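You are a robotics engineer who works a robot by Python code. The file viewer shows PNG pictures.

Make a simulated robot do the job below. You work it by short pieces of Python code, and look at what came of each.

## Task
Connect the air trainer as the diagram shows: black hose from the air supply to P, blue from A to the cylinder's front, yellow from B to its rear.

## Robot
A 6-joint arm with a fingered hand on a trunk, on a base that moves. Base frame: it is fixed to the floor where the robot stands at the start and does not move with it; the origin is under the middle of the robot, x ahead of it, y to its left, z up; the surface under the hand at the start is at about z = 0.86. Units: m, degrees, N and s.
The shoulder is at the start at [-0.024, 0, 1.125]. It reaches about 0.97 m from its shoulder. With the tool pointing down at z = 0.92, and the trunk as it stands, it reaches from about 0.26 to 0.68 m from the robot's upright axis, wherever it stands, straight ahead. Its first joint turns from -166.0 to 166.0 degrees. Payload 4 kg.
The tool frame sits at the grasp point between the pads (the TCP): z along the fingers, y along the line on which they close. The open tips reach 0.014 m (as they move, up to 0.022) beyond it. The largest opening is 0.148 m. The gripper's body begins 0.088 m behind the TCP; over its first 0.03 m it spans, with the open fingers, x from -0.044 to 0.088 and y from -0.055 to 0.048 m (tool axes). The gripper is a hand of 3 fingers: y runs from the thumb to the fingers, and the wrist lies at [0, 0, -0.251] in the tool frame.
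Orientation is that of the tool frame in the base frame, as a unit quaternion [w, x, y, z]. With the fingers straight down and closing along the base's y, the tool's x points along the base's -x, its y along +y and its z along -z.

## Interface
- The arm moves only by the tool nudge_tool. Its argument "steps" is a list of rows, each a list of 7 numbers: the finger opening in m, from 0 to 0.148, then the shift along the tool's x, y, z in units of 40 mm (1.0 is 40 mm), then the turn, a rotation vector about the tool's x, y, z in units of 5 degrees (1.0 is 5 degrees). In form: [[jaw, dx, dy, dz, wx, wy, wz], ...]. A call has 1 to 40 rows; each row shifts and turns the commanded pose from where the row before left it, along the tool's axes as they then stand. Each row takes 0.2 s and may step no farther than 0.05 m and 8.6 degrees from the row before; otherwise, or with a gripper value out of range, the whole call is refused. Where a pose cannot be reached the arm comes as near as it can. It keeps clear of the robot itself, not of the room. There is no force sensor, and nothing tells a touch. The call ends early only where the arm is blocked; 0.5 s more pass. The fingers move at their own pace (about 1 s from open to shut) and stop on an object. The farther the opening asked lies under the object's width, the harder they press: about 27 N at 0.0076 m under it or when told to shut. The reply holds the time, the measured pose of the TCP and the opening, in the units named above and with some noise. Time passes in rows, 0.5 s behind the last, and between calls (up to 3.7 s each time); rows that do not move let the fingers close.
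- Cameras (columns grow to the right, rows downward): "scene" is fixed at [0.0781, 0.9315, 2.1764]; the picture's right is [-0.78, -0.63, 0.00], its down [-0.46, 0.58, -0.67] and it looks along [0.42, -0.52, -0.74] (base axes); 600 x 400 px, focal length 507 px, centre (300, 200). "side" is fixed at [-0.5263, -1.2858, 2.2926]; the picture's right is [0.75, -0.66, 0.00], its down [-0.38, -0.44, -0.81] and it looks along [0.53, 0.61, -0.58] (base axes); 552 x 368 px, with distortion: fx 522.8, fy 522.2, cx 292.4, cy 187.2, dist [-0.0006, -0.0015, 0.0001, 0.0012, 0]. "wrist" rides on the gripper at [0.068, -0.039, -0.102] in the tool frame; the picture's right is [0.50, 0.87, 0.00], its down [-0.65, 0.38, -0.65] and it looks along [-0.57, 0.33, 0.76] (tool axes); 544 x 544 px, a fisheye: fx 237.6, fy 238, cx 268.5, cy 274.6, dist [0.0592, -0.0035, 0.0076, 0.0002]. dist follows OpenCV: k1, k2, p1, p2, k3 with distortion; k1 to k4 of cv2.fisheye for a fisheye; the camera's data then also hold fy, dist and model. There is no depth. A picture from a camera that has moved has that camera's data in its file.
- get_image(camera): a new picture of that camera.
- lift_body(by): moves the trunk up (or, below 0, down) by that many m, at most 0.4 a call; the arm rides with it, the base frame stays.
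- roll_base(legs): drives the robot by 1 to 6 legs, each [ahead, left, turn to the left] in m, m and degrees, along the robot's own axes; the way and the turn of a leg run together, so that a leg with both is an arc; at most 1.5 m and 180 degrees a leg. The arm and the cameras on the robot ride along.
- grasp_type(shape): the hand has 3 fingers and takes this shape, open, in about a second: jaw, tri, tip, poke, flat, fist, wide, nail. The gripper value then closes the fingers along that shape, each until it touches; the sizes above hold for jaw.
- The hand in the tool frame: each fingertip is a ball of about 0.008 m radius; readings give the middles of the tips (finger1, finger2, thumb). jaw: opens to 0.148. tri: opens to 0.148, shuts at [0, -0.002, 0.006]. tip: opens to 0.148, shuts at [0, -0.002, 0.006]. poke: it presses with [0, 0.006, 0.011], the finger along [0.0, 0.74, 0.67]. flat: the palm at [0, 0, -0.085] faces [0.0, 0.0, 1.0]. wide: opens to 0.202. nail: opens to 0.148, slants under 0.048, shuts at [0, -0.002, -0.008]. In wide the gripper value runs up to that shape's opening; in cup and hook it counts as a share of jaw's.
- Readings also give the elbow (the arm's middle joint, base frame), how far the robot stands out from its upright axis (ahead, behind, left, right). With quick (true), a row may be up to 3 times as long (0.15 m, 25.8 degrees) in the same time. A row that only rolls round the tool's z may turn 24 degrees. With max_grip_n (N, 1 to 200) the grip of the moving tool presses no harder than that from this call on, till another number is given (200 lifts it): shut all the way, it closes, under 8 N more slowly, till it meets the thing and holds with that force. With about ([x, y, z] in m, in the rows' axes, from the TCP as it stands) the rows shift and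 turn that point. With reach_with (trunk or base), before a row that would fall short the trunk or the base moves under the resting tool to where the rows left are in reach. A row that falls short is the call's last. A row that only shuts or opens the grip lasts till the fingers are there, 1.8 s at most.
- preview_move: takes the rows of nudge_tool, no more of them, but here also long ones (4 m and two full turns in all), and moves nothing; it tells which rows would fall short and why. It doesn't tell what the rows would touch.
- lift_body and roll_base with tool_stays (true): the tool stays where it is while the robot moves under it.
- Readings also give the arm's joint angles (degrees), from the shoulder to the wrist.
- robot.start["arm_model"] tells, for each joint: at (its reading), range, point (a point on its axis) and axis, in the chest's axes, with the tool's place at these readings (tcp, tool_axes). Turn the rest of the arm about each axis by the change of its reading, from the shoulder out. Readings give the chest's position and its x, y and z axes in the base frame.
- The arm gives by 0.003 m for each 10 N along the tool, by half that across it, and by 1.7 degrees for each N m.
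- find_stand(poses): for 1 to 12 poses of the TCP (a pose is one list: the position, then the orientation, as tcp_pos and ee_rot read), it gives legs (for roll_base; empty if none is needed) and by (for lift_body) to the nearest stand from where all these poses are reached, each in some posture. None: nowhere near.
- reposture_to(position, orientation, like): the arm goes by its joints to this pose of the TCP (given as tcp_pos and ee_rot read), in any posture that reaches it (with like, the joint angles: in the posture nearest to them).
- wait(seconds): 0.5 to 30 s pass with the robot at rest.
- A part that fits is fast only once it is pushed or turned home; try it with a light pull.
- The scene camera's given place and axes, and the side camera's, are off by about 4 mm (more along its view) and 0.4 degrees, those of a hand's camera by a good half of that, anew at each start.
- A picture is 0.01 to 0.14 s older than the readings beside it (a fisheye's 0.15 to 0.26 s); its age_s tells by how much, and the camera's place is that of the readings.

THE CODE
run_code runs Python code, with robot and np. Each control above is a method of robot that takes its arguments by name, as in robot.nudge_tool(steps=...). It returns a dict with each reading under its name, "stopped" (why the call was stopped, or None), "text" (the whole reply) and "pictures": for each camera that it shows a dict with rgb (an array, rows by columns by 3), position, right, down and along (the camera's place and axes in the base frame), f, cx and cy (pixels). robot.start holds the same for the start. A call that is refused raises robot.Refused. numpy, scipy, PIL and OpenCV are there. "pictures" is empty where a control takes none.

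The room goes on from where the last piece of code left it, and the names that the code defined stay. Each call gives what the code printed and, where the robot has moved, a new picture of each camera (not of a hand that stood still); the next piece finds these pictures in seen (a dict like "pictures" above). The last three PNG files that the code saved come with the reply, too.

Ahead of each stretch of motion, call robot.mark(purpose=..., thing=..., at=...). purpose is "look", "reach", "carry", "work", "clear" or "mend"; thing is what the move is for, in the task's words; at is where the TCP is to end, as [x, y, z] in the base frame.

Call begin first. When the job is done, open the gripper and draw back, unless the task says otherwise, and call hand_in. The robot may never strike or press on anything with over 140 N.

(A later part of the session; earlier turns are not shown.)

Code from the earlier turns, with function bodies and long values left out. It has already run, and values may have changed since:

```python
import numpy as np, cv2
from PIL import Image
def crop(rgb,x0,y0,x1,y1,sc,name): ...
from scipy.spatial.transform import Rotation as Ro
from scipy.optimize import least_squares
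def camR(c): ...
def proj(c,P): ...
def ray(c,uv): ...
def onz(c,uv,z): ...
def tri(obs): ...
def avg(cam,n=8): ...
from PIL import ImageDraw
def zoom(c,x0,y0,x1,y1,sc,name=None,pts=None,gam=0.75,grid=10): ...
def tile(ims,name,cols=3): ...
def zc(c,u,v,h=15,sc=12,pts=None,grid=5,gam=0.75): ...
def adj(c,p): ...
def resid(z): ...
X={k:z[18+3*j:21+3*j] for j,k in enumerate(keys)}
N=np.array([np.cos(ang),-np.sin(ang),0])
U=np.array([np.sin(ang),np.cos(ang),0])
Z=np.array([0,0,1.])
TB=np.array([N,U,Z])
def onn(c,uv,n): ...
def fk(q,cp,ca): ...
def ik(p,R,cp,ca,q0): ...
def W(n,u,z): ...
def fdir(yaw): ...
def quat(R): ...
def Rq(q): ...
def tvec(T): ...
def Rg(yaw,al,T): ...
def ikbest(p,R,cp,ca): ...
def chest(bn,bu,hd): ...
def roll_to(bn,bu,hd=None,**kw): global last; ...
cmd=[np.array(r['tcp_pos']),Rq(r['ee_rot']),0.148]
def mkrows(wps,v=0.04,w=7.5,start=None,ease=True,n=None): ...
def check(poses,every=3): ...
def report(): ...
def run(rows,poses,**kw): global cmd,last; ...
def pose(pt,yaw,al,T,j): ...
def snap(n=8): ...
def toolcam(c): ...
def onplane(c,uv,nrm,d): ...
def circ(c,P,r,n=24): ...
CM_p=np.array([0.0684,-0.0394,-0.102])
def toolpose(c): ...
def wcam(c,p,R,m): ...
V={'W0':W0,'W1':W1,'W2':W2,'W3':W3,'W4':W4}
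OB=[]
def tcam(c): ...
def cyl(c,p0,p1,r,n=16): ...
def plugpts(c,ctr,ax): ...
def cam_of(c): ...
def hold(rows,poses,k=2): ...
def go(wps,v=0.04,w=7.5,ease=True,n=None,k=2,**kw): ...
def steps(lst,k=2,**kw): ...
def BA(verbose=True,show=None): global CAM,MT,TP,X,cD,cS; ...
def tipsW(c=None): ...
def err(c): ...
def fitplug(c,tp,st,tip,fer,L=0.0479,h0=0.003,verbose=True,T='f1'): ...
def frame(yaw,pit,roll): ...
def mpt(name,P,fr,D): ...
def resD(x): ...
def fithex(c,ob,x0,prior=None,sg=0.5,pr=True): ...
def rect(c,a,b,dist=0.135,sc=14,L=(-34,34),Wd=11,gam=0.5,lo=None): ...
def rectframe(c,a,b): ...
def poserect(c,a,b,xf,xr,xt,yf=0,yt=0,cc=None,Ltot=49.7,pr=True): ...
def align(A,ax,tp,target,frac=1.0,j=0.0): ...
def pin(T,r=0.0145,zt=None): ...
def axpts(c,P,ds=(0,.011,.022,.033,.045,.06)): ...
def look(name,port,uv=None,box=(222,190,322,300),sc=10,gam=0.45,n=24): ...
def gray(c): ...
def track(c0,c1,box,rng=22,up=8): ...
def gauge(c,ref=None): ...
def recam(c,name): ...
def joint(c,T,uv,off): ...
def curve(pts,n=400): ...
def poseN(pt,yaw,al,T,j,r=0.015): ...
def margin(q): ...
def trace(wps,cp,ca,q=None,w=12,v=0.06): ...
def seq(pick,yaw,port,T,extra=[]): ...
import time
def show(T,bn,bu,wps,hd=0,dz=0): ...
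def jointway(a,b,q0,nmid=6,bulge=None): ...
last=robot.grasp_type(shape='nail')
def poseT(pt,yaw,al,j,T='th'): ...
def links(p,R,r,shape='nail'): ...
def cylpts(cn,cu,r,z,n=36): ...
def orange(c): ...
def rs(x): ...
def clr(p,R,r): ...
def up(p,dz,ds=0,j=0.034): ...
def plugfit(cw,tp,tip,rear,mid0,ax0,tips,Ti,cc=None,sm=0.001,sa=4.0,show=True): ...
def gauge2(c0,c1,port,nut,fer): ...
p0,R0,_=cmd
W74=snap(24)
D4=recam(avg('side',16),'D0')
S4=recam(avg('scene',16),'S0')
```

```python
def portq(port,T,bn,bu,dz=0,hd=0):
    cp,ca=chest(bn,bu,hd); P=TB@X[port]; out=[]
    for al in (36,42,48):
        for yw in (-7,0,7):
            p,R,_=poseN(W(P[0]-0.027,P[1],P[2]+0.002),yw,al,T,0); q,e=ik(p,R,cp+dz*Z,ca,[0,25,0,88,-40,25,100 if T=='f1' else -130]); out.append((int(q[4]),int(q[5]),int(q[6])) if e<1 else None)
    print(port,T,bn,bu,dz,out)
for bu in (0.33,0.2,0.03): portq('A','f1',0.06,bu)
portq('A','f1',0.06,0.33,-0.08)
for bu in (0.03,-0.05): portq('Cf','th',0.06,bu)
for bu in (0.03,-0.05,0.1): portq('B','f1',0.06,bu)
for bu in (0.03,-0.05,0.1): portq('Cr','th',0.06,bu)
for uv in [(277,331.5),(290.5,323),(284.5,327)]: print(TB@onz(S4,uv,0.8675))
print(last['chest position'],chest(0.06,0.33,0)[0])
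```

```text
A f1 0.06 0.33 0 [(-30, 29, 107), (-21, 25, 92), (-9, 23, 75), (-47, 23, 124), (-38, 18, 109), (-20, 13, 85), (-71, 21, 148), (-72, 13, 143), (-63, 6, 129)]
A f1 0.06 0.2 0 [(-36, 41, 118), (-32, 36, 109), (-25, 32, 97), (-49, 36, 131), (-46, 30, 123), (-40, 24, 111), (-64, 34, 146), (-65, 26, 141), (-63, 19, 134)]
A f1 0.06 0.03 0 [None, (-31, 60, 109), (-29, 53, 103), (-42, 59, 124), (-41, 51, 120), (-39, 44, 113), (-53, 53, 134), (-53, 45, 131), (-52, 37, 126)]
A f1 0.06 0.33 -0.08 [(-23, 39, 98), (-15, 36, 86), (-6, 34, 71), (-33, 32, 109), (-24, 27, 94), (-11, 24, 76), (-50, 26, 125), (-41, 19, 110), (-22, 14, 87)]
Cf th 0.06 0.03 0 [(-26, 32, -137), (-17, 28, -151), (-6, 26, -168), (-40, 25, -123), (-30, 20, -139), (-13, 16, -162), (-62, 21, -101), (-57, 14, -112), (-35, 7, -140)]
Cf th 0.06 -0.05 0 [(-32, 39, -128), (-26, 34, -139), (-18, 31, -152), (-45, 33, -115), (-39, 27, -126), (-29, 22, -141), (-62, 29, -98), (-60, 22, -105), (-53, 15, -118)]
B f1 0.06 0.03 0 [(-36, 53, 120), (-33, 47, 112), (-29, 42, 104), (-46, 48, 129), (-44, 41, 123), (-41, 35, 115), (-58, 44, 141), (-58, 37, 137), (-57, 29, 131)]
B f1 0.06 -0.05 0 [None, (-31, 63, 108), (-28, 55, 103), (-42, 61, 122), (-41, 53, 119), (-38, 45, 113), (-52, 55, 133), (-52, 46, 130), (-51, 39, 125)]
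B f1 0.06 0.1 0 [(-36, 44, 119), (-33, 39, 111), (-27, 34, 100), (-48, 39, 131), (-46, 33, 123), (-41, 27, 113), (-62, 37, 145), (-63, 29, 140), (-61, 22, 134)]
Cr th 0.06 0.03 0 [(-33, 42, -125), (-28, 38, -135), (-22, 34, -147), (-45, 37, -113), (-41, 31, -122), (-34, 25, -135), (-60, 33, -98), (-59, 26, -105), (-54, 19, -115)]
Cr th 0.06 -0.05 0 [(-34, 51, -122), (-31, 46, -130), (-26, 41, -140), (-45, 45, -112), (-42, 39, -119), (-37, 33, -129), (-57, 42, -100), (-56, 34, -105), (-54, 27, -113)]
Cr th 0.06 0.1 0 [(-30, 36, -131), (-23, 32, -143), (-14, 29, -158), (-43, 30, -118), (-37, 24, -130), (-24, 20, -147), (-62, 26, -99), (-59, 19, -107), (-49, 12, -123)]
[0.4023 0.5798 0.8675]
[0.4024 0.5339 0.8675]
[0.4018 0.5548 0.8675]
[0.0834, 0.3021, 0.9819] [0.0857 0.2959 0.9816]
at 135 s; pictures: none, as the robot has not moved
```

```python
def audit(poses,shape='nail',every=2):
    q=np.array(last['joint angles']); mx=0
    for i,(p,R,j) in enumerate(poses):
        q2,e=ik(p,R,last['chest position'],last['chest axes'],q); mx=max(mx,np.abs(q2-q).max()); q=q2
        if i%every==0 or i==len(poses)-1 or e>1:
            a_=np.concatenate(list(links(p,R,max(j/2+0.008,0.012)).values()))
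            print(i,np.round(TB@p,3),'lean %.0f'%np.degrees(np.arccos(-R[2,2])),'minz %.3f maxn %.3f'%(a_[:,2].min()-0.009,a_[:,0].max()+0.009),'cam',np.round(TB@(p+R@CM_p),2),np.round(q).astype(int),round(e,1))
    print('max joint step',round(mx,1))
p0,R0,_=cmd; pr=p0+0.004*N
bc=W(0.4022,0.5555,0.8675); ax=fdir(90); pt=bc-0.0085*ax; pt[2]=0.8691
w1=(pr-0.014*N+0.010*Z,R0,0.028); w2=(pr-0.05*N+0.05*Z,R0,0.034)
hb=poseN(pt+0.055*Z-0.005*ax,90,36,'f1',0.034); w4=poseN(pt+0.008*Z,90,36,'f1',0.034)
mid=jointway(w2,hb+([4,3,0,107,43,57,-41],),last['joint angles'],bulge=0.035*Z,nmid=5)
rows,poses=mkrows([w1,w2]+mid+[w4],v=0.028,w=8.4,start=(pr,R0,0.022)); print(len(rows),np.linalg.norm(np.array(rows)[:,4:],axis=1).max()*5)
audit(poses)
```

```text
qa [  -7.   12.    0.   97.  -31.   20. -143.] qb [  4.  -0.   0. 122.  50.  50. -52.] 0.0 0.0
32 8.079677959258252
0 [0.701 0.542 0.925] lean 43 minz 0.911 maxn 0.731 cam [0.67 0.47 1.03] [  -5   21    0   90  -31   16 -144] 0.0
2 [0.685 0.542 0.938] lean 43 minz 0.923 maxn 0.717 cam [0.66 0.47 1.04] [  -5   18    0   93  -32   17 -143] 0.0
4 [0.66  0.542 0.968] lean 43 minz 0.952 maxn 0.694 cam [0.63 0.47 1.07] [  -7   13    0   96  -31   19 -143] 0.0
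6 [0.636 0.542 0.979] lean 39 minz 0.961 maxn 0.673 cam [0.6  0.46 1.08] [  -8   10    0   97  -26   25 -136] 0.0
8 [0.615 0.543 0.984] lean 34 minz 0.964 maxn 0.654 cam [0.58 0.46 1.07] [  -9    9    0   96  -20   32 -126] 0.0
10 [0.592 0.544 0.985] lean 29 minz 0.966 maxn 0.631 cam [0.54 0.46 1.07] [  -9    8    0   95  -14   37 -116] 0.0
12 [0.569 0.545 0.986] lean 25 minz 0.969 maxn 0.604 cam [0.51 0.46 1.06] [  -9    7    0   95   -8   42 -105] 0.0
14 [0.546 0.546 0.985] lean 21 minz 0.974 maxn 0.574 cam [0.48 0.47 1.06] [ -8   6   0  96  -2  46 -95] 0.0
16 [0.523 0.547 0.981] lean 18 minz 0.975 maxn 0.564 cam [0.45 0.47 1.05] [ -7   5   0  98   5  49 -85] 0.0
18 [0.5   0.548 0.975] lean 18 minz 0.967 maxn 0.554 cam [0.42 0.49 1.05] [ -5   3   0 100  12  50 -76] 0.0
20 [0.477 0.549 0.966] lean 20 minz 0.954 maxn 0.541 cam [0.39 0.5  1.05] [ -3   2   0 104  19  51 -68] 0.0
22 [0.454 0.551 0.955] lean 24 minz 0.940 maxn 0.523 cam [0.37 0.51 1.04] [ -1   1   0 109  28  51 -61] 0.0
24 [0.425 0.55  0.943] lean 29 minz 0.929 maxn 0.495 cam [0.35 0.52 1.04] [  1  -1   0 115  37  51 -56] 0.0
26 [0.404 0.552 0.928] lean 35 minz 0.915 maxn 0.469 cam [0.33 0.52 1.03] [  4  -1   0 121  47  50 -53] 0.0
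28 [0.402 0.555 0.904] lean 36 minz 0.893 maxn 0.465 cam [0.33 0.53 1.01] [  4   1   0 123  52  48 -55] 0.0
30 [0.402 0.557 0.881] lean 36 minz 0.869 maxn 0.466 cam [0.33 0.53 0.99] [  3   4   0 124  55  45 -59] 0.0
31 [0.402 0.558 0.875] lean 36 minz 0.863 maxn 0.466 cam [0.33 0.53 0.98] [  3   5   0 125  56  45 -60] 0.0
max joint step 5.6
at 135 s; pictures: none, as the robot has not moved
```

```python
robot.mark(purpose="clear",thing="black hose plug in port P",at=w2[0].tolist())
steps([(pr,R0,0.0),(pr,R0,0.022)],k=0)
pv=robot.preview_move(steps=rows); print(pv['text'][:400])
robot.mark(purpose="reach",thing="blue hose's left plug",at=w4[0].tolist())
run(*hold(rows,poses,2),max_grip_n=6)
W75=snap(16); print(tipsW(W75)); cw=cam_of(W75)
zoom(W75,200,190,340,330,8,'a.png',gam=0.5,grid=10,pts=proj(cw,[bc+s*ax for s in(-0.0227,-0.011,0,0.011,0.027)]))
S5=recam(avg('scene',16),'S0'); zoom(S5,160,210,330,330,7,'b.png',gam=0.6,grid=10)
```

```text
t 136.4 stopped None tcp(nuz) [0.7036 0.5436 0.9207] err(nuz)mm [-1.1  1.9 -1.4] rot err [0.23 0.21 0.09]
 grip 0.0217 tips [[0.0177, 0.0087, -0.0083], [-0.0172, 0.0092, -0.0083], [0.0, -0.0174, -0.008]] r [19.7 19.5 17.4] q [-4.7, 22.1, 0.0, 89.8, -29.9, 16.3, -145.0]
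every row is in reach
fingertips at the last pose, as now bent (base frame): [[0.545, 0.433, 0.892], [0.555, 0.406, 0.875], [0.524, 0.416, 0.876]]
t 143.3 stopped None tcp(nuz) [0.401  0.5579 0.8741] err(nuz)mm [-1.2  0.1 -0.9] rot err [-0.2   0.08  0.09]
 grip 0.0336 tips [[0.0224, 0.0131, -0.008], [-0.0215, 0.0128, -0.0078], [-0.0007, -0.0249, -0.0084]] r [25.9 25.  24.9] q [3.0, 4.7, 0.0, 124.8, 55.5, 44.6, -59.6]
[[0.4013 0.5744 0.8961]
 [0.423  0.5436 0.8736]
 [0.3799 0.5425 0.8737]]
at 143 s; pictures: scene, wrist, side, a.png, b.png
```

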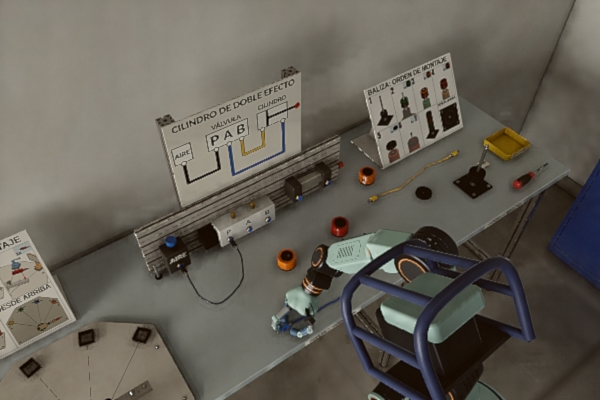

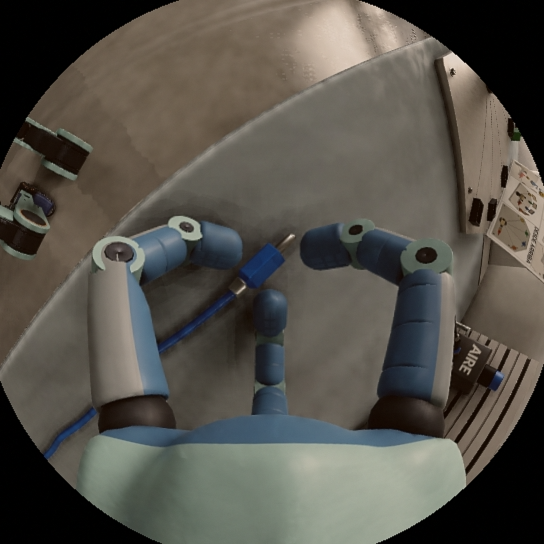

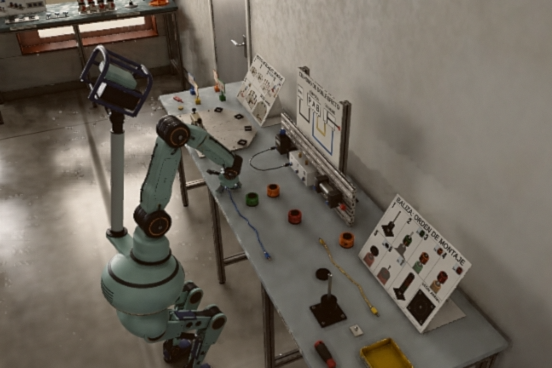

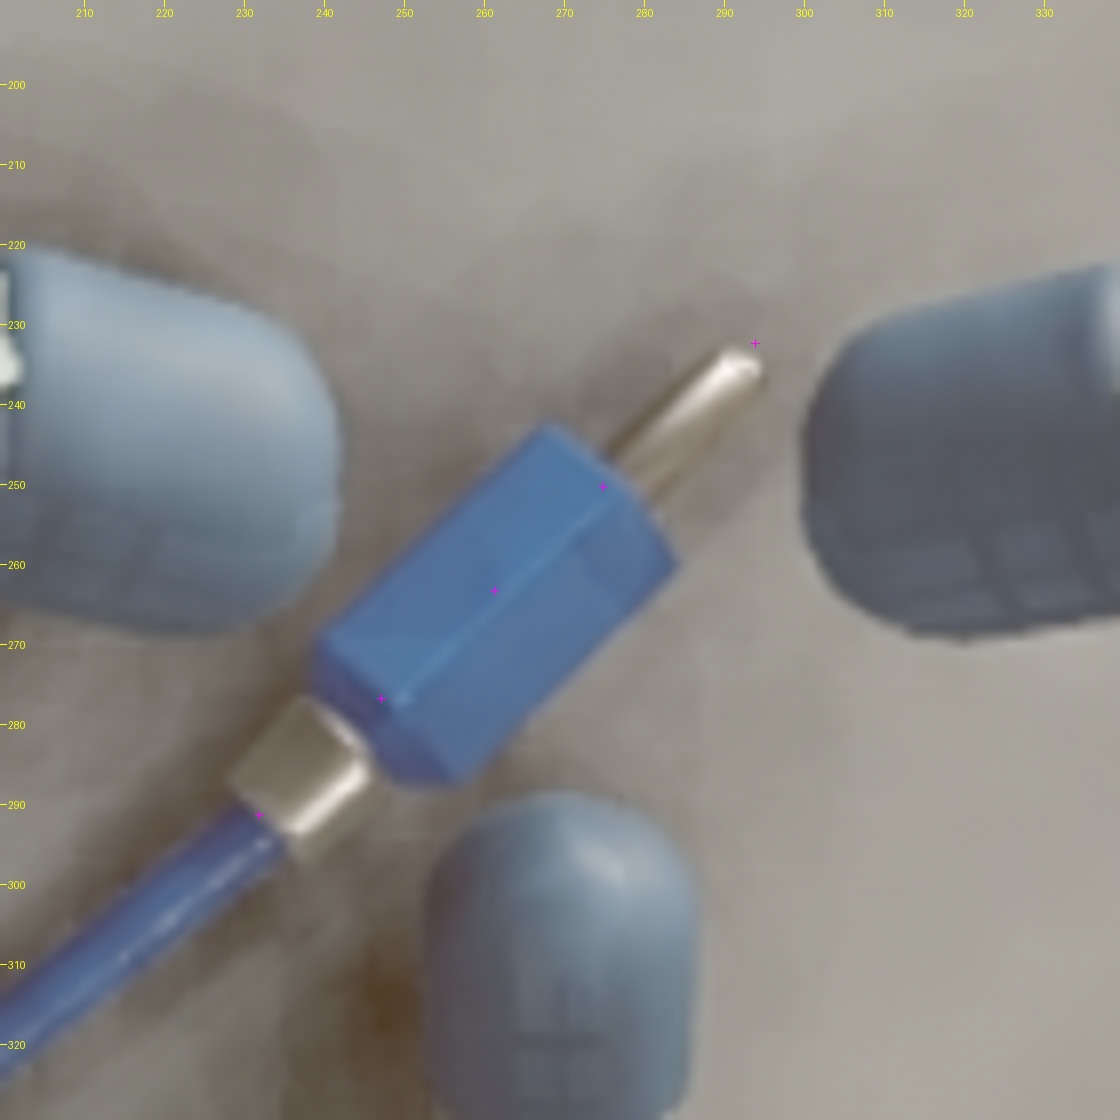

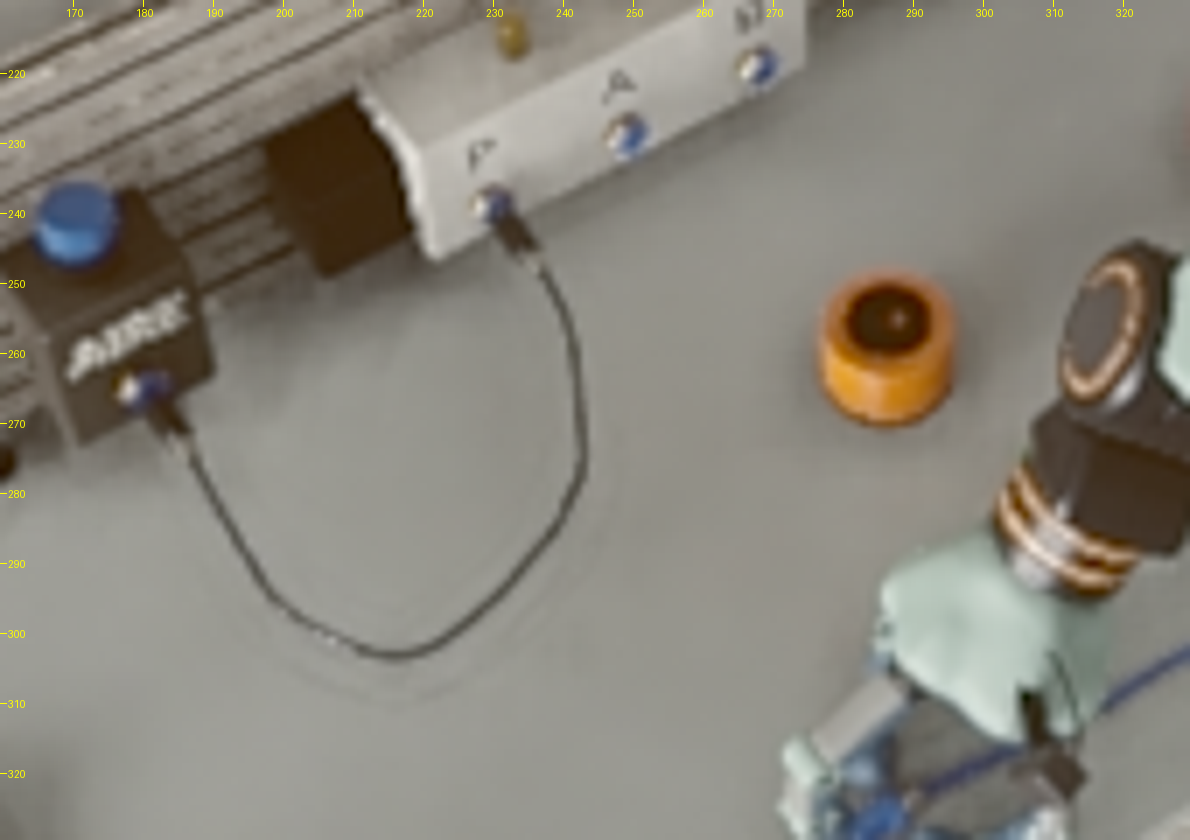

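```python
def lying(c,tip,rear,pr=True):
    cw=cam_of(c); A,B=onz(cw,tip,0.8675),onz(cw,rear,0.8675); ax=(A-B)/np.linalg.norm(A-B); yw=np.degrees(np.arctan2(ax@U,ax@N))
    if pr: print('tip',TB@A,'rear',TB@B,'L %.1f yaw %.1f'%(np.linalg.norm(A-B)*1000,yw))
    return B+0.0227*ax,ax,yw
bc,ax,yw=lying(W75,(293,234.7),(232,292.5))
e=err(W75); e[2]=0
pt=bc-0.008*ax-e; pt[2]=0.8696
p1=poseN(pt,yw,36,'f1',0.034); print(TB@(p1[0]-cmd[0]))
robot.mark(purpose="reach",thing="blue hose's left plug",at=p1[0].tolist())
pm=((p1[0]+cmd[0])/2+np.r_[(p1[0]-cmd[0])[:2]/2,0],p1[1],0.034)
steps([pm,p1,(p1[0],p1[1],0.0),(p1[0],p1[1],0.0),(p1[0],p1[1],0.0)],k=1,max_grip_n=6)
W76=snap(16); print(tipsW(W76)); cw=cam_of(W76)
zoom(W76,215,210,315,310,10,'a.png',gam=0.5,grid=5,pts=proj(cw,[bc+s*ax for s in(-0.0227,-0.011,0,0.011,0.027)]))
```

```text
tip [0.4029 0.5812 0.8675] rear [0.4027 0.5324 0.8675] L 48.8 yaw 89.7
[ 0.0017 -0.0002 -0.0075]
t 145.2 stopped None tcp(nuz) [0.4038 0.5589 0.8689] err(nuz)mm [-0.   1.3  1.4] rot err [-0.1   0.22 -0.18]
 grip 0.0143 tips [[0.0113, 0.0065, -0.0093], [-0.012, 0.009, -0.0076], [0.0004, -0.0159, -0.0076]] r [13.  15.  15.9] q [3.1, 5.8, 0.0, 124.7, 56.5, 44.1, -60.6]
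[[0.4034 0.5628 0.8835]
 [0.4171 0.5484 0.8709]
 [0.3893 0.5472 0.87  ]]
at 145 s; pictures: scene, wrist, side, a.png
```

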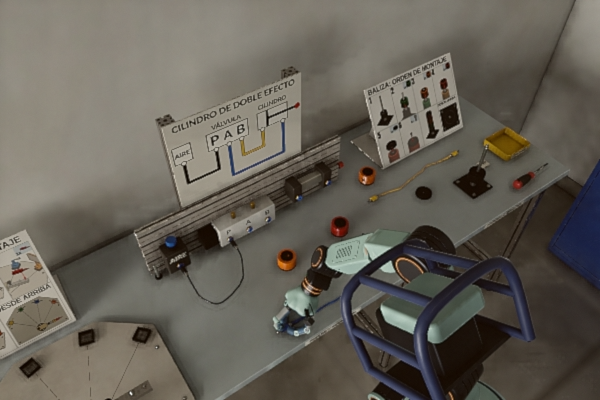

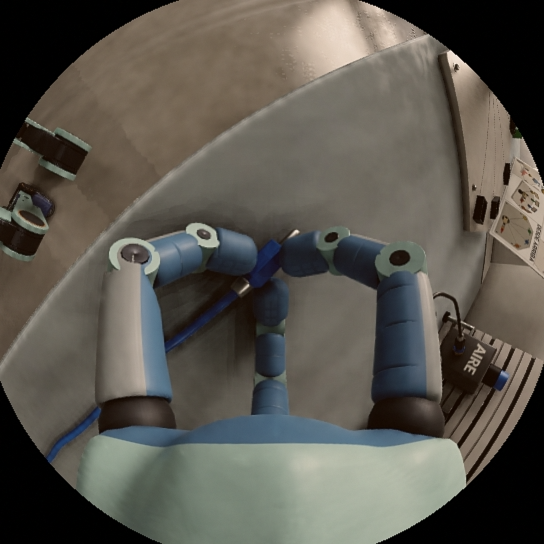

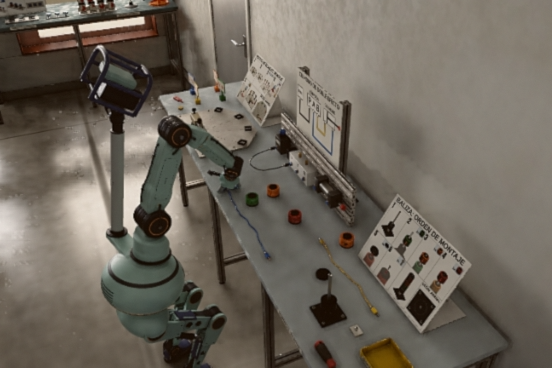

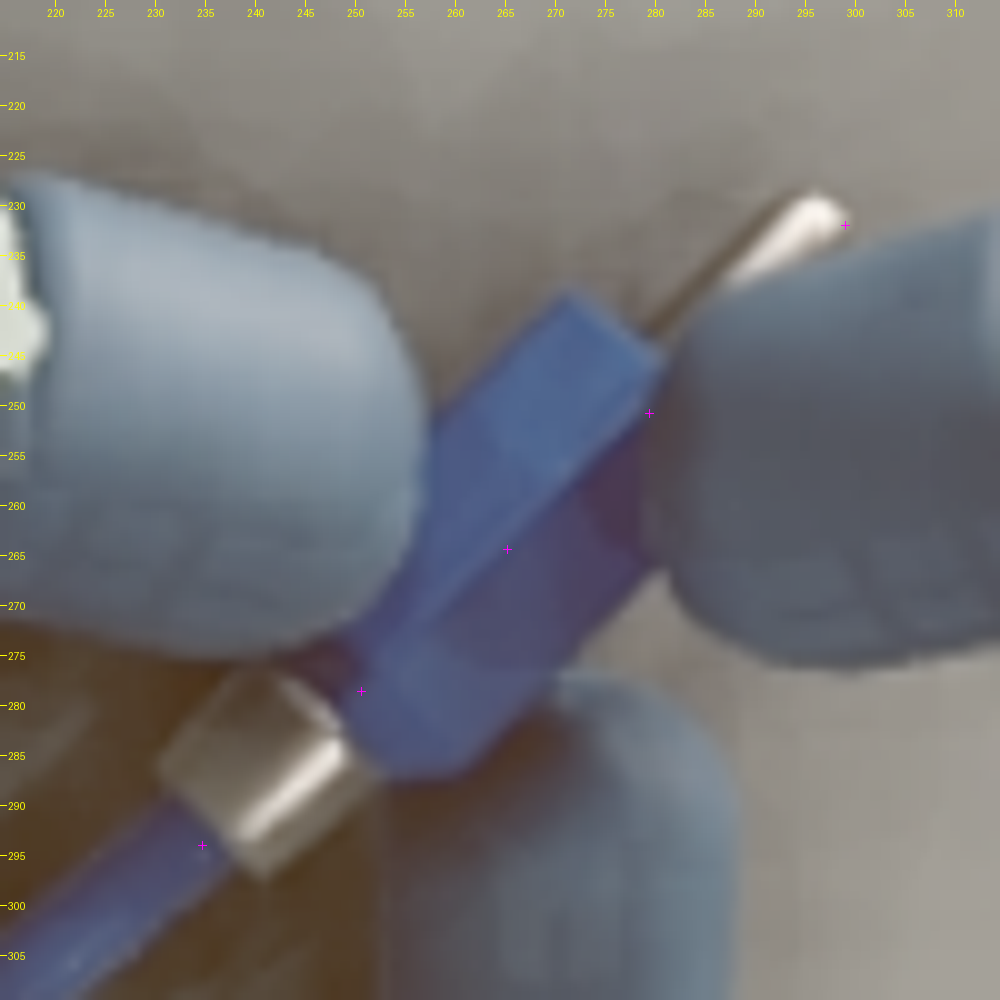

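```python
CYL=[(0.5874,0.4267),(0.473,0.401),(0.597,0.211),(0.724,-0.016)]
class Rod:
    def __init__(s,pts,L,n=22,Lg=0.065,Wp=0.12,mu=0.35,ropes=()):
        pts=np.array(pts,float); d=np.r_[0,np.cumsum(np.linalg.norm(np.diff(pts,axis=0),axis=1))]
        s.l=np.r_[0.03,np.full(n,L/n),0.03]; t=np.r_[0,np.cumsum(s.l)]; t=t/t[-1]*d[-1]
        s.x=np.array([np.interp(t,d,pts[:,k]) for k in range(3)]).T; s.EI=Lg**3; s.mu=mu; s.ropes=ropes
        s.w=np.r_[0,0,np.full(n-1,L/n),Wp*0.3,Wp*0.7]; s.w[0]=Wp*0.7; s.w[1]=Wp*0.3; s.rad=np.r_[0.007,0.007,np.full(n-1,0.0025),0.007,0.007]; s.F=np.zeros((len(s.x),3)); s.fc=np.zeros(4)
    def contacts(s,x):
        out=[]
        pts=[(i,i,0.) for i in range(len(x))]+[(i,i+1,t) for i in range(len(x)-1) for t in(0.33,0.67)]
        I=np.array([p[0] for p in pts]);J=np.array([p[1] for p in pts]);T=np.array([p[2] for p in pts]); P=x[I]*(1-T[:,None])+x[J]*T[:,None]; r=s.rad[I]*(1-T)+s.rad[J]*T
        for i in np.where(x[:,2]-0.8605-s.rad<0)[0]: out.append((i,i,0.,np.array([0,0,1.]),x[i,2]-0.8605-s.rad[i],-1))
        for k,(cn,cu) in enumerate(CYL):
            d=P[:,:2]-[cn,cu]; rho=np.linalg.norm(d,axis=1); a=rho-0.026; b=P[:,2]-0.8965
            sd=np.hypot(np.maximum(a,0),np.maximum(b,0))+np.minimum(np.maximum(a,b),0)-0.003-r
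            for m in np.where(sd<0)[0]:
                v=np.array([max(a[m],0),max(b[m],0)]) if max(a[m],b[m])>0 else np.array([a[m]>b[m],a[m]<=b[m]],float); v/=np.linalg.norm(v)
                out.append((I[m],J[m],T[m],np.r_[d[m]/rho[m]*v[0],v[1]],sd[m],k))
        for rp in s.ropes:
            D=P[:,None]-rp[None]; dd=np.linalg.norm(D,axis=2); j=dd.argmin(1); dm=dd.min(1)
            for m in np.where(dm<r+0.006)[0]:
                nn=D[m,j[m]]/dm[m]; out.append((I[m],J[m],T[m],nn,dm[m]-r[m]-0.006,-2))
        return out
    def step(s,fix,it=14):
        x0=s.x.copy(); x=s.x.copy(); n=len(x); I3=np.eye(3); ks=4e3; kc=150.
        for k in range(it):
            H=np.zeros((n,3,n,3)); g=np.zeros((n,3)); g[:,2]+=s.w
            e=np.diff(x,axis=0); ln=np.linalg.norm(e,axis=1); t=e/ln[:,None]
            for i in range(n-1):
                f=ks*(ln[i]-s.l[i]); g[i]-=f*t[i]; g[i+1]+=f*t[i]; K=ks*np.outer(t[i],t[i])+min(max(f,0),0.5)/ln[i]*I3
                H[i,:,i]+=K;H[i+1,:,i+1]+=K;H[i,:,i+1]-=K;H[i+1,:,i]-=K
            for i in range(1,n-1):
                kb=s.EI/s.l[1]*(2 if i in(1,n-2) else 1); c=np.array([1/s.l[i-1],-1/s.l[i-1]-1/s.l[i],1/s.l[i]]); v=c@x[i-1:i+2]
                g[i-1:i+2]+=kb*c[:,None]*v; H[i-1:i+2,:,i-1:i+2,:]+=kb*np.einsum('a,b,ij->aibj',c,c,I3)
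            s.fc=np.zeros(4)
            for i,j,tt,nn,sd,kk in s.contacts(x):
                fn=-kc*sd; dx=(x[i]-x0[i])*(1-tt)+(x[j]-x0[j])*tt; Pn=np.outer(nn,nn); dt=dx-Pn@dx
                kf=s.mu*min(fn,0.15)/max(np.linalg.norm(dt),1e-4 if k else 2e-3); K=kc*Pn+kf*(I3-Pn); gg=-fn*nn+kf*dt
                if kk>=0: s.fc[kk]+=fn*np.hypot(nn[0],nn[1])
                for a,wa in((i,1-tt),(j,tt)):
                    g[a]+=wa*gg
                    for b,wb in((i,1-tt),(j,tt)): H[a,:,b]+=wa*wb*K
            for i,p in fix.items(): g[i]+=1e4*(x[i]-p); H[i,:,i]+=1e4*I3
            H=H.reshape(3*n,3*n)+np.eye(3*n)*(0.25); d=-np.linalg.solve(H,g.ravel()).reshape(n,3); m=np.abs(d).max()
            x+=d*min(1,0.003/max(m,1e-9))
        s.x=x
def clampof(pt,f): return [pt+0.016*f,pt-0.014*f]
def simulate(rod,path,other=None,end=0,ds=0.005):
    """path: list of (n,u,z,yaw,pitch) of the pinch point"""
    path=np.array(path,float); L=np.r_[0,np.cumsum(np.maximum(np.linalg.norm(np.diff(path[:,:3],axis=0),axis=1),np.abs(np.diff(path[:,3]))*0.0015))]
    from scipy.interpolate import PchipInterpolator
    f=PchipInterpolator(L,path); hist=[]; mf=np.zeros(4); n=len(rod.x)
    for t in np.r_[np.arange(0,L[-1],ds),[L[-1]]*6]:
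        a=f(t); y,p=np.radians(a[3:5]); d=np.array([np.cos(y)*np.cos(p),np.sin(y)*np.cos(p),np.sin(p)]); c=clampof(a[:3],d)
        fix={0:c[0],1:c[1]} if end==0 else {n-1:c[0],n-2:c[1]}
        if other: fix.update(other)
        rod.step(fix); hist.append(rod.x.copy()); mf=np.maximum(mf,rod.fc)
    return hist,mf
def plot(hists,name='a.png',ur=(0.75,-0.42),ropes=(),every=12):
    sc=900; Wd=int((ur[0]-ur[1])*sc); im=Image.new('RGB',(Wd,len(hists)*400),'white'); d=ImageDraw.Draw(im)
    for k,h in enumerate(hists):
        P=lambda p:((ur[0]-p[1])*sc,(0.77-p[0])*sc+400*k)
        d.line([P((0.34,ur[0])),P((0.34,ur[1]))],fill='black'); d.line([P((0.735,ur[0])),P((0.735,ur[1]))],fill='black')
        for c in CYL: x,y=P(c); d.ellipse([x-26,y-26,x+26,y+26],outline='orange',width=2)
        for nm in('S','P','A','B','Cr','Cf'): d.text(P(TB@X[nm]+[0.03,0.005,0]),nm,fill='black')
        for rp in ropes: d.line([P(p) for p in rp],fill=(0,160,255),width=2)
        for i,x in enumerate(h[::every]+[h[-1]]):
            lastone=i==len(h[::every])
            for a,b in zip(x[:-1],x[1:]): d.line([P(a),P(b)],fill=((0,0,255) if a[2]>0.905 else (0,170,0) if a[2]>0.872 else (255,0,0)) if lastone else ((180,180,255) if a[2]>0.905 else (255,190,190)),width=4 if lastone else 1)
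    im.save(name)
t0_=time.time(); H=[]
paths=[[(0.403,0.547,0.8675,90,0),(0.403,0.54,0.93,90,0),(0.42,0.50,1.04,85,0),(0.52,0.47,1.08,45,0),(0.62,0.47,1.02,10,0),(0.66,0.47,0.925,0,0),(0.695,0.47,0.92,0,0)],
       [(0.403,0.547,0.8675,90,0),(0.403,0.53,0.93,90,0),(0.42,0.46,1.02,85,0),(0.53,0.41,1.05,45,0),(0.63,0.43,1.01,15,0),(0.66,0.47,0.925,0,0),(0.695,0.47,0.92,0,0)]]
for pth in paths:
    rod=Rod([(0.403,0.563,0.8675),(0.403,0.533,0.8675),(0.40,0.45,0.863),(0.395,0.33,0.863),(0.415,0.2,0.863),(0.401,0.068,0.8675),(0.401,0.038,0.8675)],0.47)
    h,mf=simulate(rod,pth); H.append(h); d=h[-1][-1]-h[-1][-2]; print(np.round(mf,2),h[-1][-1],np.degrees(np.arctan2(d[1],d[0])),time.time()-t0_)
plot(H)
```

```text
[0.18 0.   0.   0.  ] [0.4039 0.1194 0.8672] -108.88948235769531 3.1112213134765625
[0.13 0.   0.   0.  ] [0.404  0.0796 0.8672] -112.12854509352131 6.20873498916626
at 145 s; pictures: a.png
```

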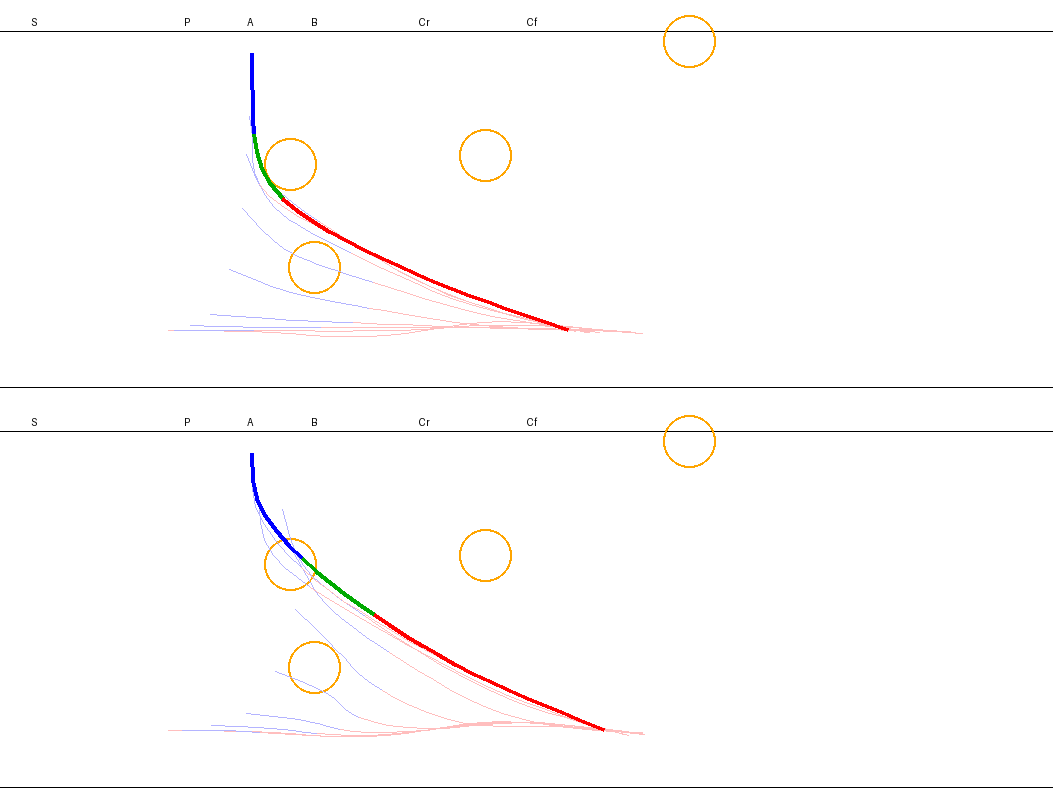

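```python
p0,R0,_=cmd
wp=[(p0+0.03*Z,R0,0.0),poseN(W(0.406,0.53,0.955),89,37,'f1',0.0),poseN(W(0.43,0.475,1.035),80,39,'f1',0.0),poseN(W(0.53,0.43,1.055),45,40,'f1',0.0),poseN(W(0.625,0.44,1.005),14,40,'f1',0.0),poseN(W(0.655,0.466,0.945),2,40,'f1',0.0),poseN(W(0.664,0.470,0.9235),0,40,'f1',0.0)]
rows,poses=mkrows(wp,v=0.022,w=7); print(len(rows),np.round(np.linalg.norm(np.array(rows)[:,1:4],axis=1)*40,1))
audit(poses,every=4)
```

```text
30 [ 3.7  6.8  9.9 12.8 16.1 19.7 20.7 21.8 23.5 22.9 20.2 16.  17.7 21.7 23.9 24.  21.8 18.8 20.7 22.5 22.9 21.7 19.1 20.  20.2 17.  13.1  9.9  6.8  3.7]
0 [0.404 0.558 0.871] lean 36 minz 0.863 maxn 0.460 cam [0.34 0.53 0.98] [  3   5   0 125  56  45 -60] 0.0
4 [0.404 0.555 0.917] lean 36 minz 0.908 maxn 0.460 cam [0.34 0.53 1.02] [  4   0   0 122  51  49 -53] 0.0
8 [0.414 0.52  0.994] lean 38 minz 0.985 maxn 0.467 cam [0.34 0.49 1.1 ] [ 11  -7   0 118  47  60 -45] 0.0
12 [0.446 0.472 1.04 ] lean 39 minz 1.031 maxn 0.486 cam [0.37 0.46 1.14] [ 19 -10   0 114  48  63 -37] 0.0
16 [0.529 0.439 1.054] lean 40 minz 1.044 maxn 0.550 cam [0.45 0.46 1.16] [ 19  -7   0 109  47  49 -16] 0.0
20 [0.608 0.438 1.026] lean 40 minz 1.017 maxn 0.633 cam [0.55 0.49 1.13] [ 11   0   0 104  30  29  20] 0.0
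24 [0.656 0.458 0.967] lean 40 minz 0.958 maxn 0.682 cam [0.61 0.52 1.07] [  2  10   0 100 -14  19  79] 0.0
28 [0.674 0.47  0.926] lean 40 minz 0.916 maxn 0.700 cam [0.64 0.54 1.03] [ -1  16   0  98 -35  19 106] 0.0
29 [0.675 0.47  0.922] lean 40 minz 0.913 maxn 0.701 cam [0.64 0.54 1.03] [ -1  17   0  98 -36  19 108] 0.0
max joint step 16.3
at 145 s; pictures: none, as the robot has not moved
```

```python
robot.mark(purpose="carry",thing="blue hose plug to port A",at=wp[-1][0].tolist())
run(*hold(rows,poses,2))
c=look('W77','A',box=(215,180,345,310),sc=8,gam=0.5)
S6=recam(avg('scene',16),'S0'); D6=recam(avg('side',16),'D0'); zoom(D6,215,140,335,270,8,'b.png',gam=0.6,grid=10)
```

```text
t 151.7 stopped None tcp(nuz) [0.6734 0.4712 0.9215] err(nuz)mm [-1.5  1.2 -0.7] rot err [-0.09 -0.25  0.07]
 grip 0.0144 tips [[0.0113, 0.0061, -0.0078], [-0.0126, 0.0074, -0.0076], [0.0002, -0.0156, -0.009]] r [12.8 14.6 15.6] q [-0.9, 16.5, 0.0, 98.1, -37.6, 18.3, 109.1]
[[0.678  0.471  0.9352]
 [0.6628 0.4579 0.9221]
 [0.6616 0.4843 0.9229]] err [-1.6  0.7 -1.2] port px [322.2091 207.1782]
at 152 s; pictures: scene, wrist, side, a.png, b.png
```

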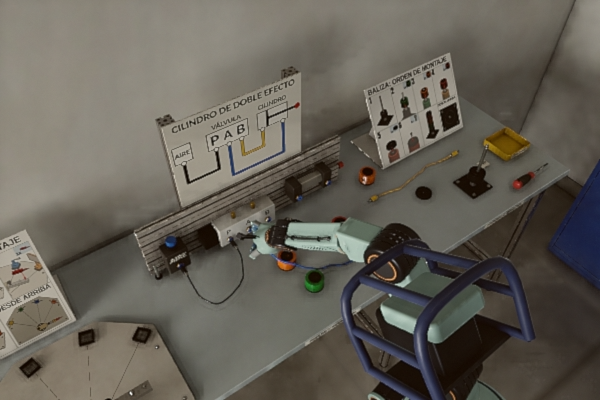

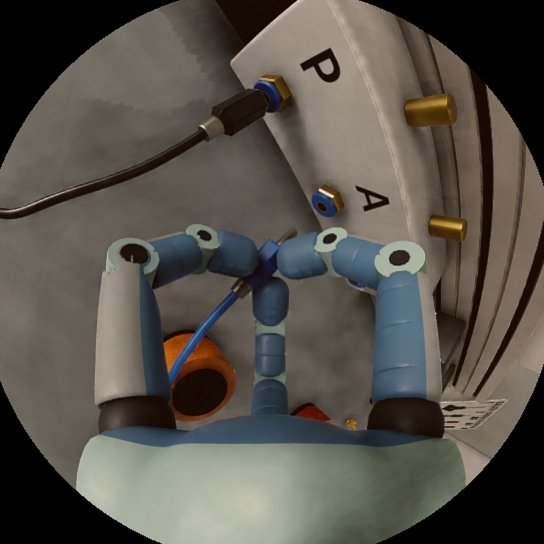

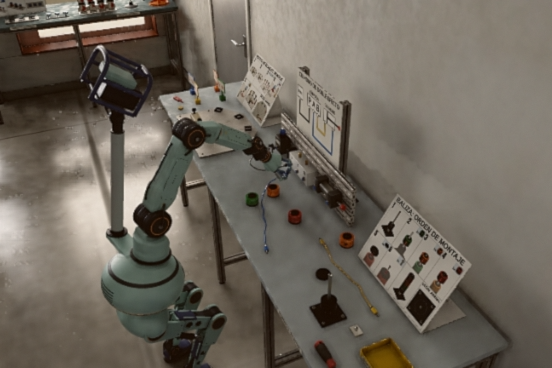

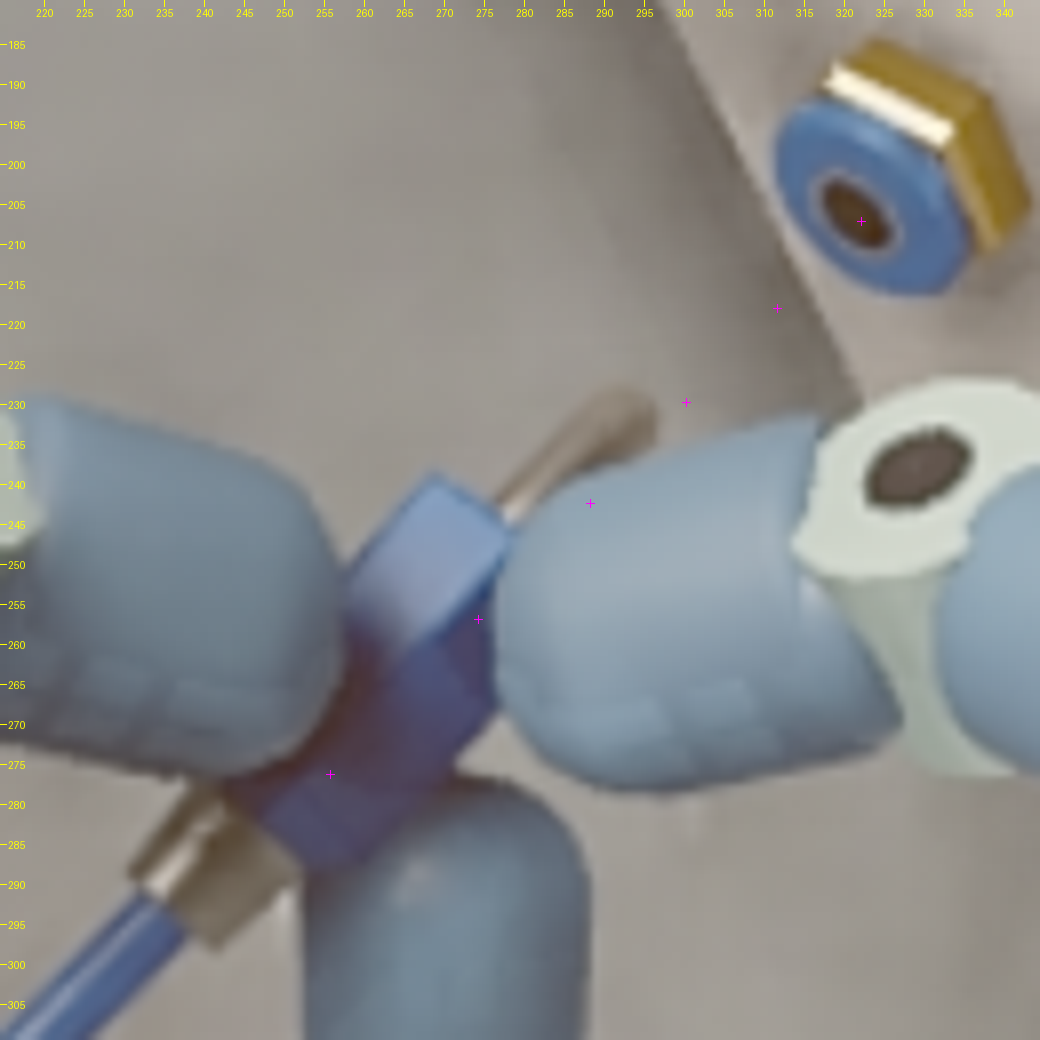

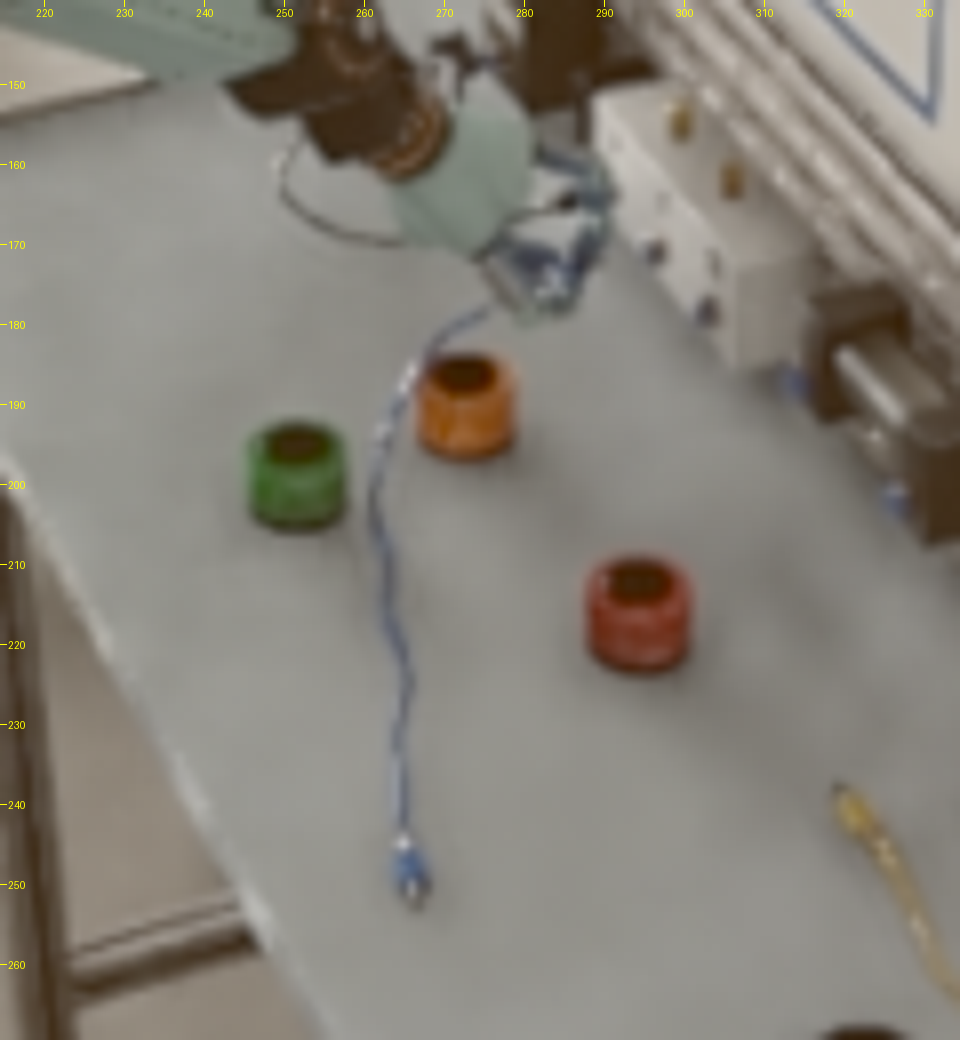

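```python
V['W77']=W77; OB.append(('W77','A',(321.6,206.3),0.3)); BA(show=['A','B'])
cw=CAM['W77']; tp=TP['W77']
def prior(cb,tip,rear,tp):
    """plug pose at the bench grip carried over to the tool pose tp"""
    cc=cam_of(cb); A,B=onz(cc,tip,0.8675),onz(cc,rear,0.8675); p,R=toolpose(cb); ax=(A-B)/np.linalg.norm(A-B); print('bench L %.1f'%(np.linalg.norm(A-B)*1000))
    return tp[0]+tp[1]@R.T@(B+0.018*ax-p), tp[1]@R.T@ax
mid0,ax0=prior(W76,(297.3,230.3),(235.3,292),tp); print(TB@mid0,TB@ax0,proj(cw,[mid0+0.0317*ax0,mid0-0.018*ax0]))
ax0=Ro.from_rotvec(U*np.radians(2)).apply(ax0)
A,axp=plugfit(cw,tp,(294.7,229.7),(235.5,293.7),mid0-0.0005*Z,ax0,last['fingertips'],0)
im=Image.new('RGB',(1200,1000)); im.paste(zoom(W77,190,65,300,150,1100/110,gam=0.45,grid=10,pts=axpts(cw,X['P'],(0,.004,.026,.038))),(0,0)); im.save('a.png')
r_=rect(cw,(294.7,229.7),(235.5,293.7),sc=16,gam=0.5); r_.save('b.png')
```

```text
mount [-1.0244 -0.3768  0.9673  2.4675 -0.1364 -3.4383] sd [0.4872 0.3415 0.7292 1.5511 1.9323 1.7026] rms 0.43673715520740103
W63 [ 0.2  0.3  0.   0.  -0.1  0.4]
W69 [ 0.1 -0.3 -0.2  0.   0.1 -0.1]
W77 [-0.  -0.2  0.1 -0.  -0.  -0.1]
A [0.7227 0.4703 0.9194] [0.5 0.5 0.6]
B [0.7226 0.3998 0.9193] [0.6 0.7 0.6]
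bench L 48.3
[0.667  0.4719 0.9198] [0.9969 0.0233 0.0755] [[298.9301 228.6936]
 [235.3    292.    ]]
tip [0.6973 0.4726 0.9197] rear [0.6484 0.4713 0.9194] L 48.9 yaw 1.6 pitch 0.4 [-1.1 -0.2  0.4  1.7  0.8] fingers s,d [(np.float64(-19.2), np.float64(15.8)), (np.float64(-34.8), np.float64(14.2)), (np.float64(-35.4), np.float64(12.9))]
at 152 s; pictures: a.png, b.png
```

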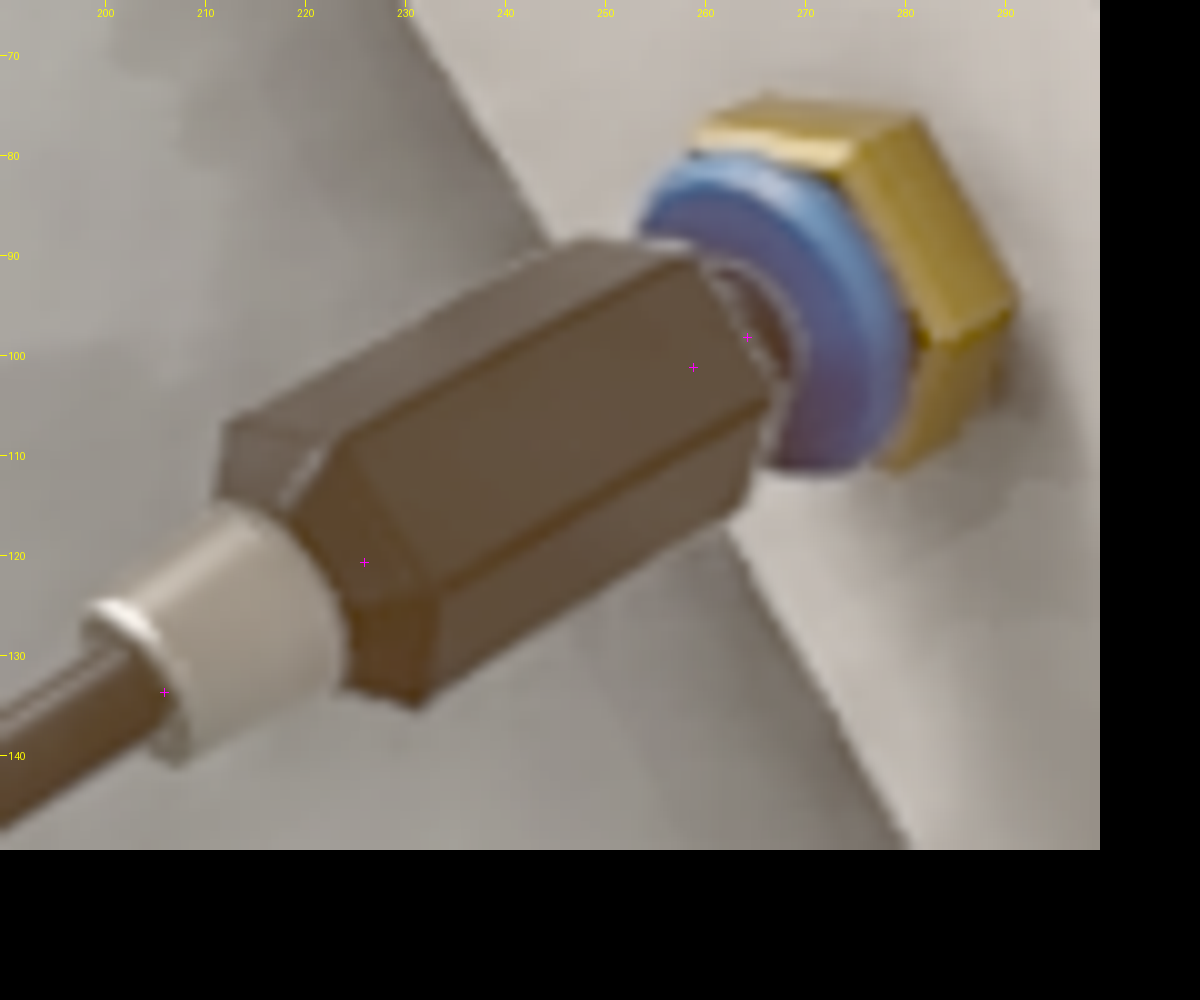

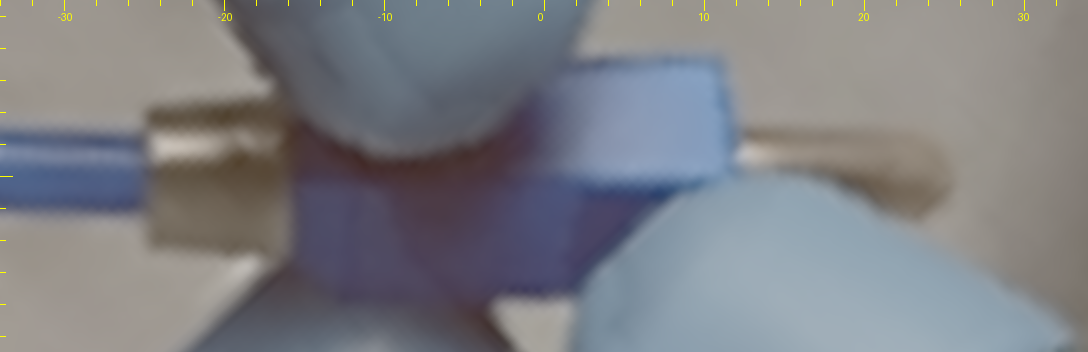

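```python
def plugfit(cw,tp,tip,rear,mid0,ax0,tips,Ti,cc=None,sm=0.001,sa=4.0,Lp=0.0488):
    r1,r2=ray(cw,tip),ray(cw,rear); C=cw['position']; FT=[tp[0]+tp[1]@np.array(f) for f in tips]
    def un(d): A,B=C+r1*d[0],C+r2*d[1]; L=np.linalg.norm(A-B); return A,B,L,(A-B)/L
    def res(d):
        A,B,L,ax=un(d); m=(r1+r2)/np.linalg.norm(r1+r2); ds=[np.linalg.norm(np.cross(f-A,ax)) for f in FT]; F_=[ds[i] for i in range(3) if i!=Ti]
        return np.r_[(L-Lp)/0.0007,(B+0.018*ax-mid0)@m/sm,np.degrees((ax-ax0)@m)/sa,(ds[Ti]-0.0147)/0.0009,(F_[0]-F_[1])/0.0015,[] if cc is None else [(ax@m-cc)/0.06]]
    o=least_squares(res,[0.15,0.14],x_scale=0.001); A,B,L,ax=un(o.x)
    print('tip',TB@A,'rear',TB@B,'L %.1f yaw %.1f pitch %.1f'%(L*1000,np.degrees(np.arctan2(ax@U,ax@N)),np.degrees(np.arcsin(ax[2]))),np.round(o.fun,1),'fingers s,d',[(float(round((f-A)@ax*1000,1)),float(round(np.linalg.norm(np.cross(f-A,ax))*1000,1))) for f in FT])
    return A,ax
A,axp=plugfit(cw,tp,(294.7,229.7),(235.5,293.7),mid0-0.0005*Z,ax0,last['fingertips'],0)
# side view of the top finger: resample the picture on the plane of its near side
t_,s_=tvec('f1'); tc=tcam(W77); sg=1 if s_@tc['position']>0 else -1
ims=[]
for off in (0.008,):
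    rs_=np.arange(0,75,0.08); zs=np.arange(-60,5,0.08); RR,ZZ=np.meshgrid(rs_,zs)
    P=RR.reshape(-1,1)*t_*1e-3+ZZ.reshape(-1,1)*np.array([0,0,1e-3])+sg*off*s_
    uv=proj(tc,P).astype(np.float32); im=cv2.remap(W77['f32'].astype(np.float32),uv[:,0].reshape(RR.shape),uv[:,1].reshape(RR.shape),cv2.INTER_CUBIC)
    im=Image.fromarray((255*(np.clip(im,0,255)/255)**0.7).astype(np.uint8)); d=ImageDraw.Draw(im)
    for m in range(0,75,5): d.line([m/0.08,0,m/0.08,8],fill=(255,255,0)); d.text((m/0.08,10),str(m),fill=(255,255,0))
    for m in range(-60,5,5): d.line([0,(m+60)/0.08,8,(m+60)/0.08],fill=(255,255,0)); d.text((10,(m+60)/0.08),str(m),fill=(255,255,0))
    def px(p): q=tp[1].T@(p-tp[0]); return (q@t_*1000/0.08,(q[2]*1000+60)/0.08)
    d.line([px(A),px(A-0.049*axp)],fill=(255,0,255),width=2); d.line([px(A-0.01*Z),px(A+0.07*Z)],fill=(255,0,0),width=1)
    im.save('a.png')
```

```text
tip [0.6968 0.4731 0.9205] rear [0.6485 0.4708 0.9187] L 48.4 yaw 2.7 pitch 2.2 [-0.5 -0.1 -0.2  0.9  0.6] fingers s,d [(-18.3, 15.6), (-34.6, 14.1), (-34.6, 13.2)]
at 152 s; pictures: a.png
```

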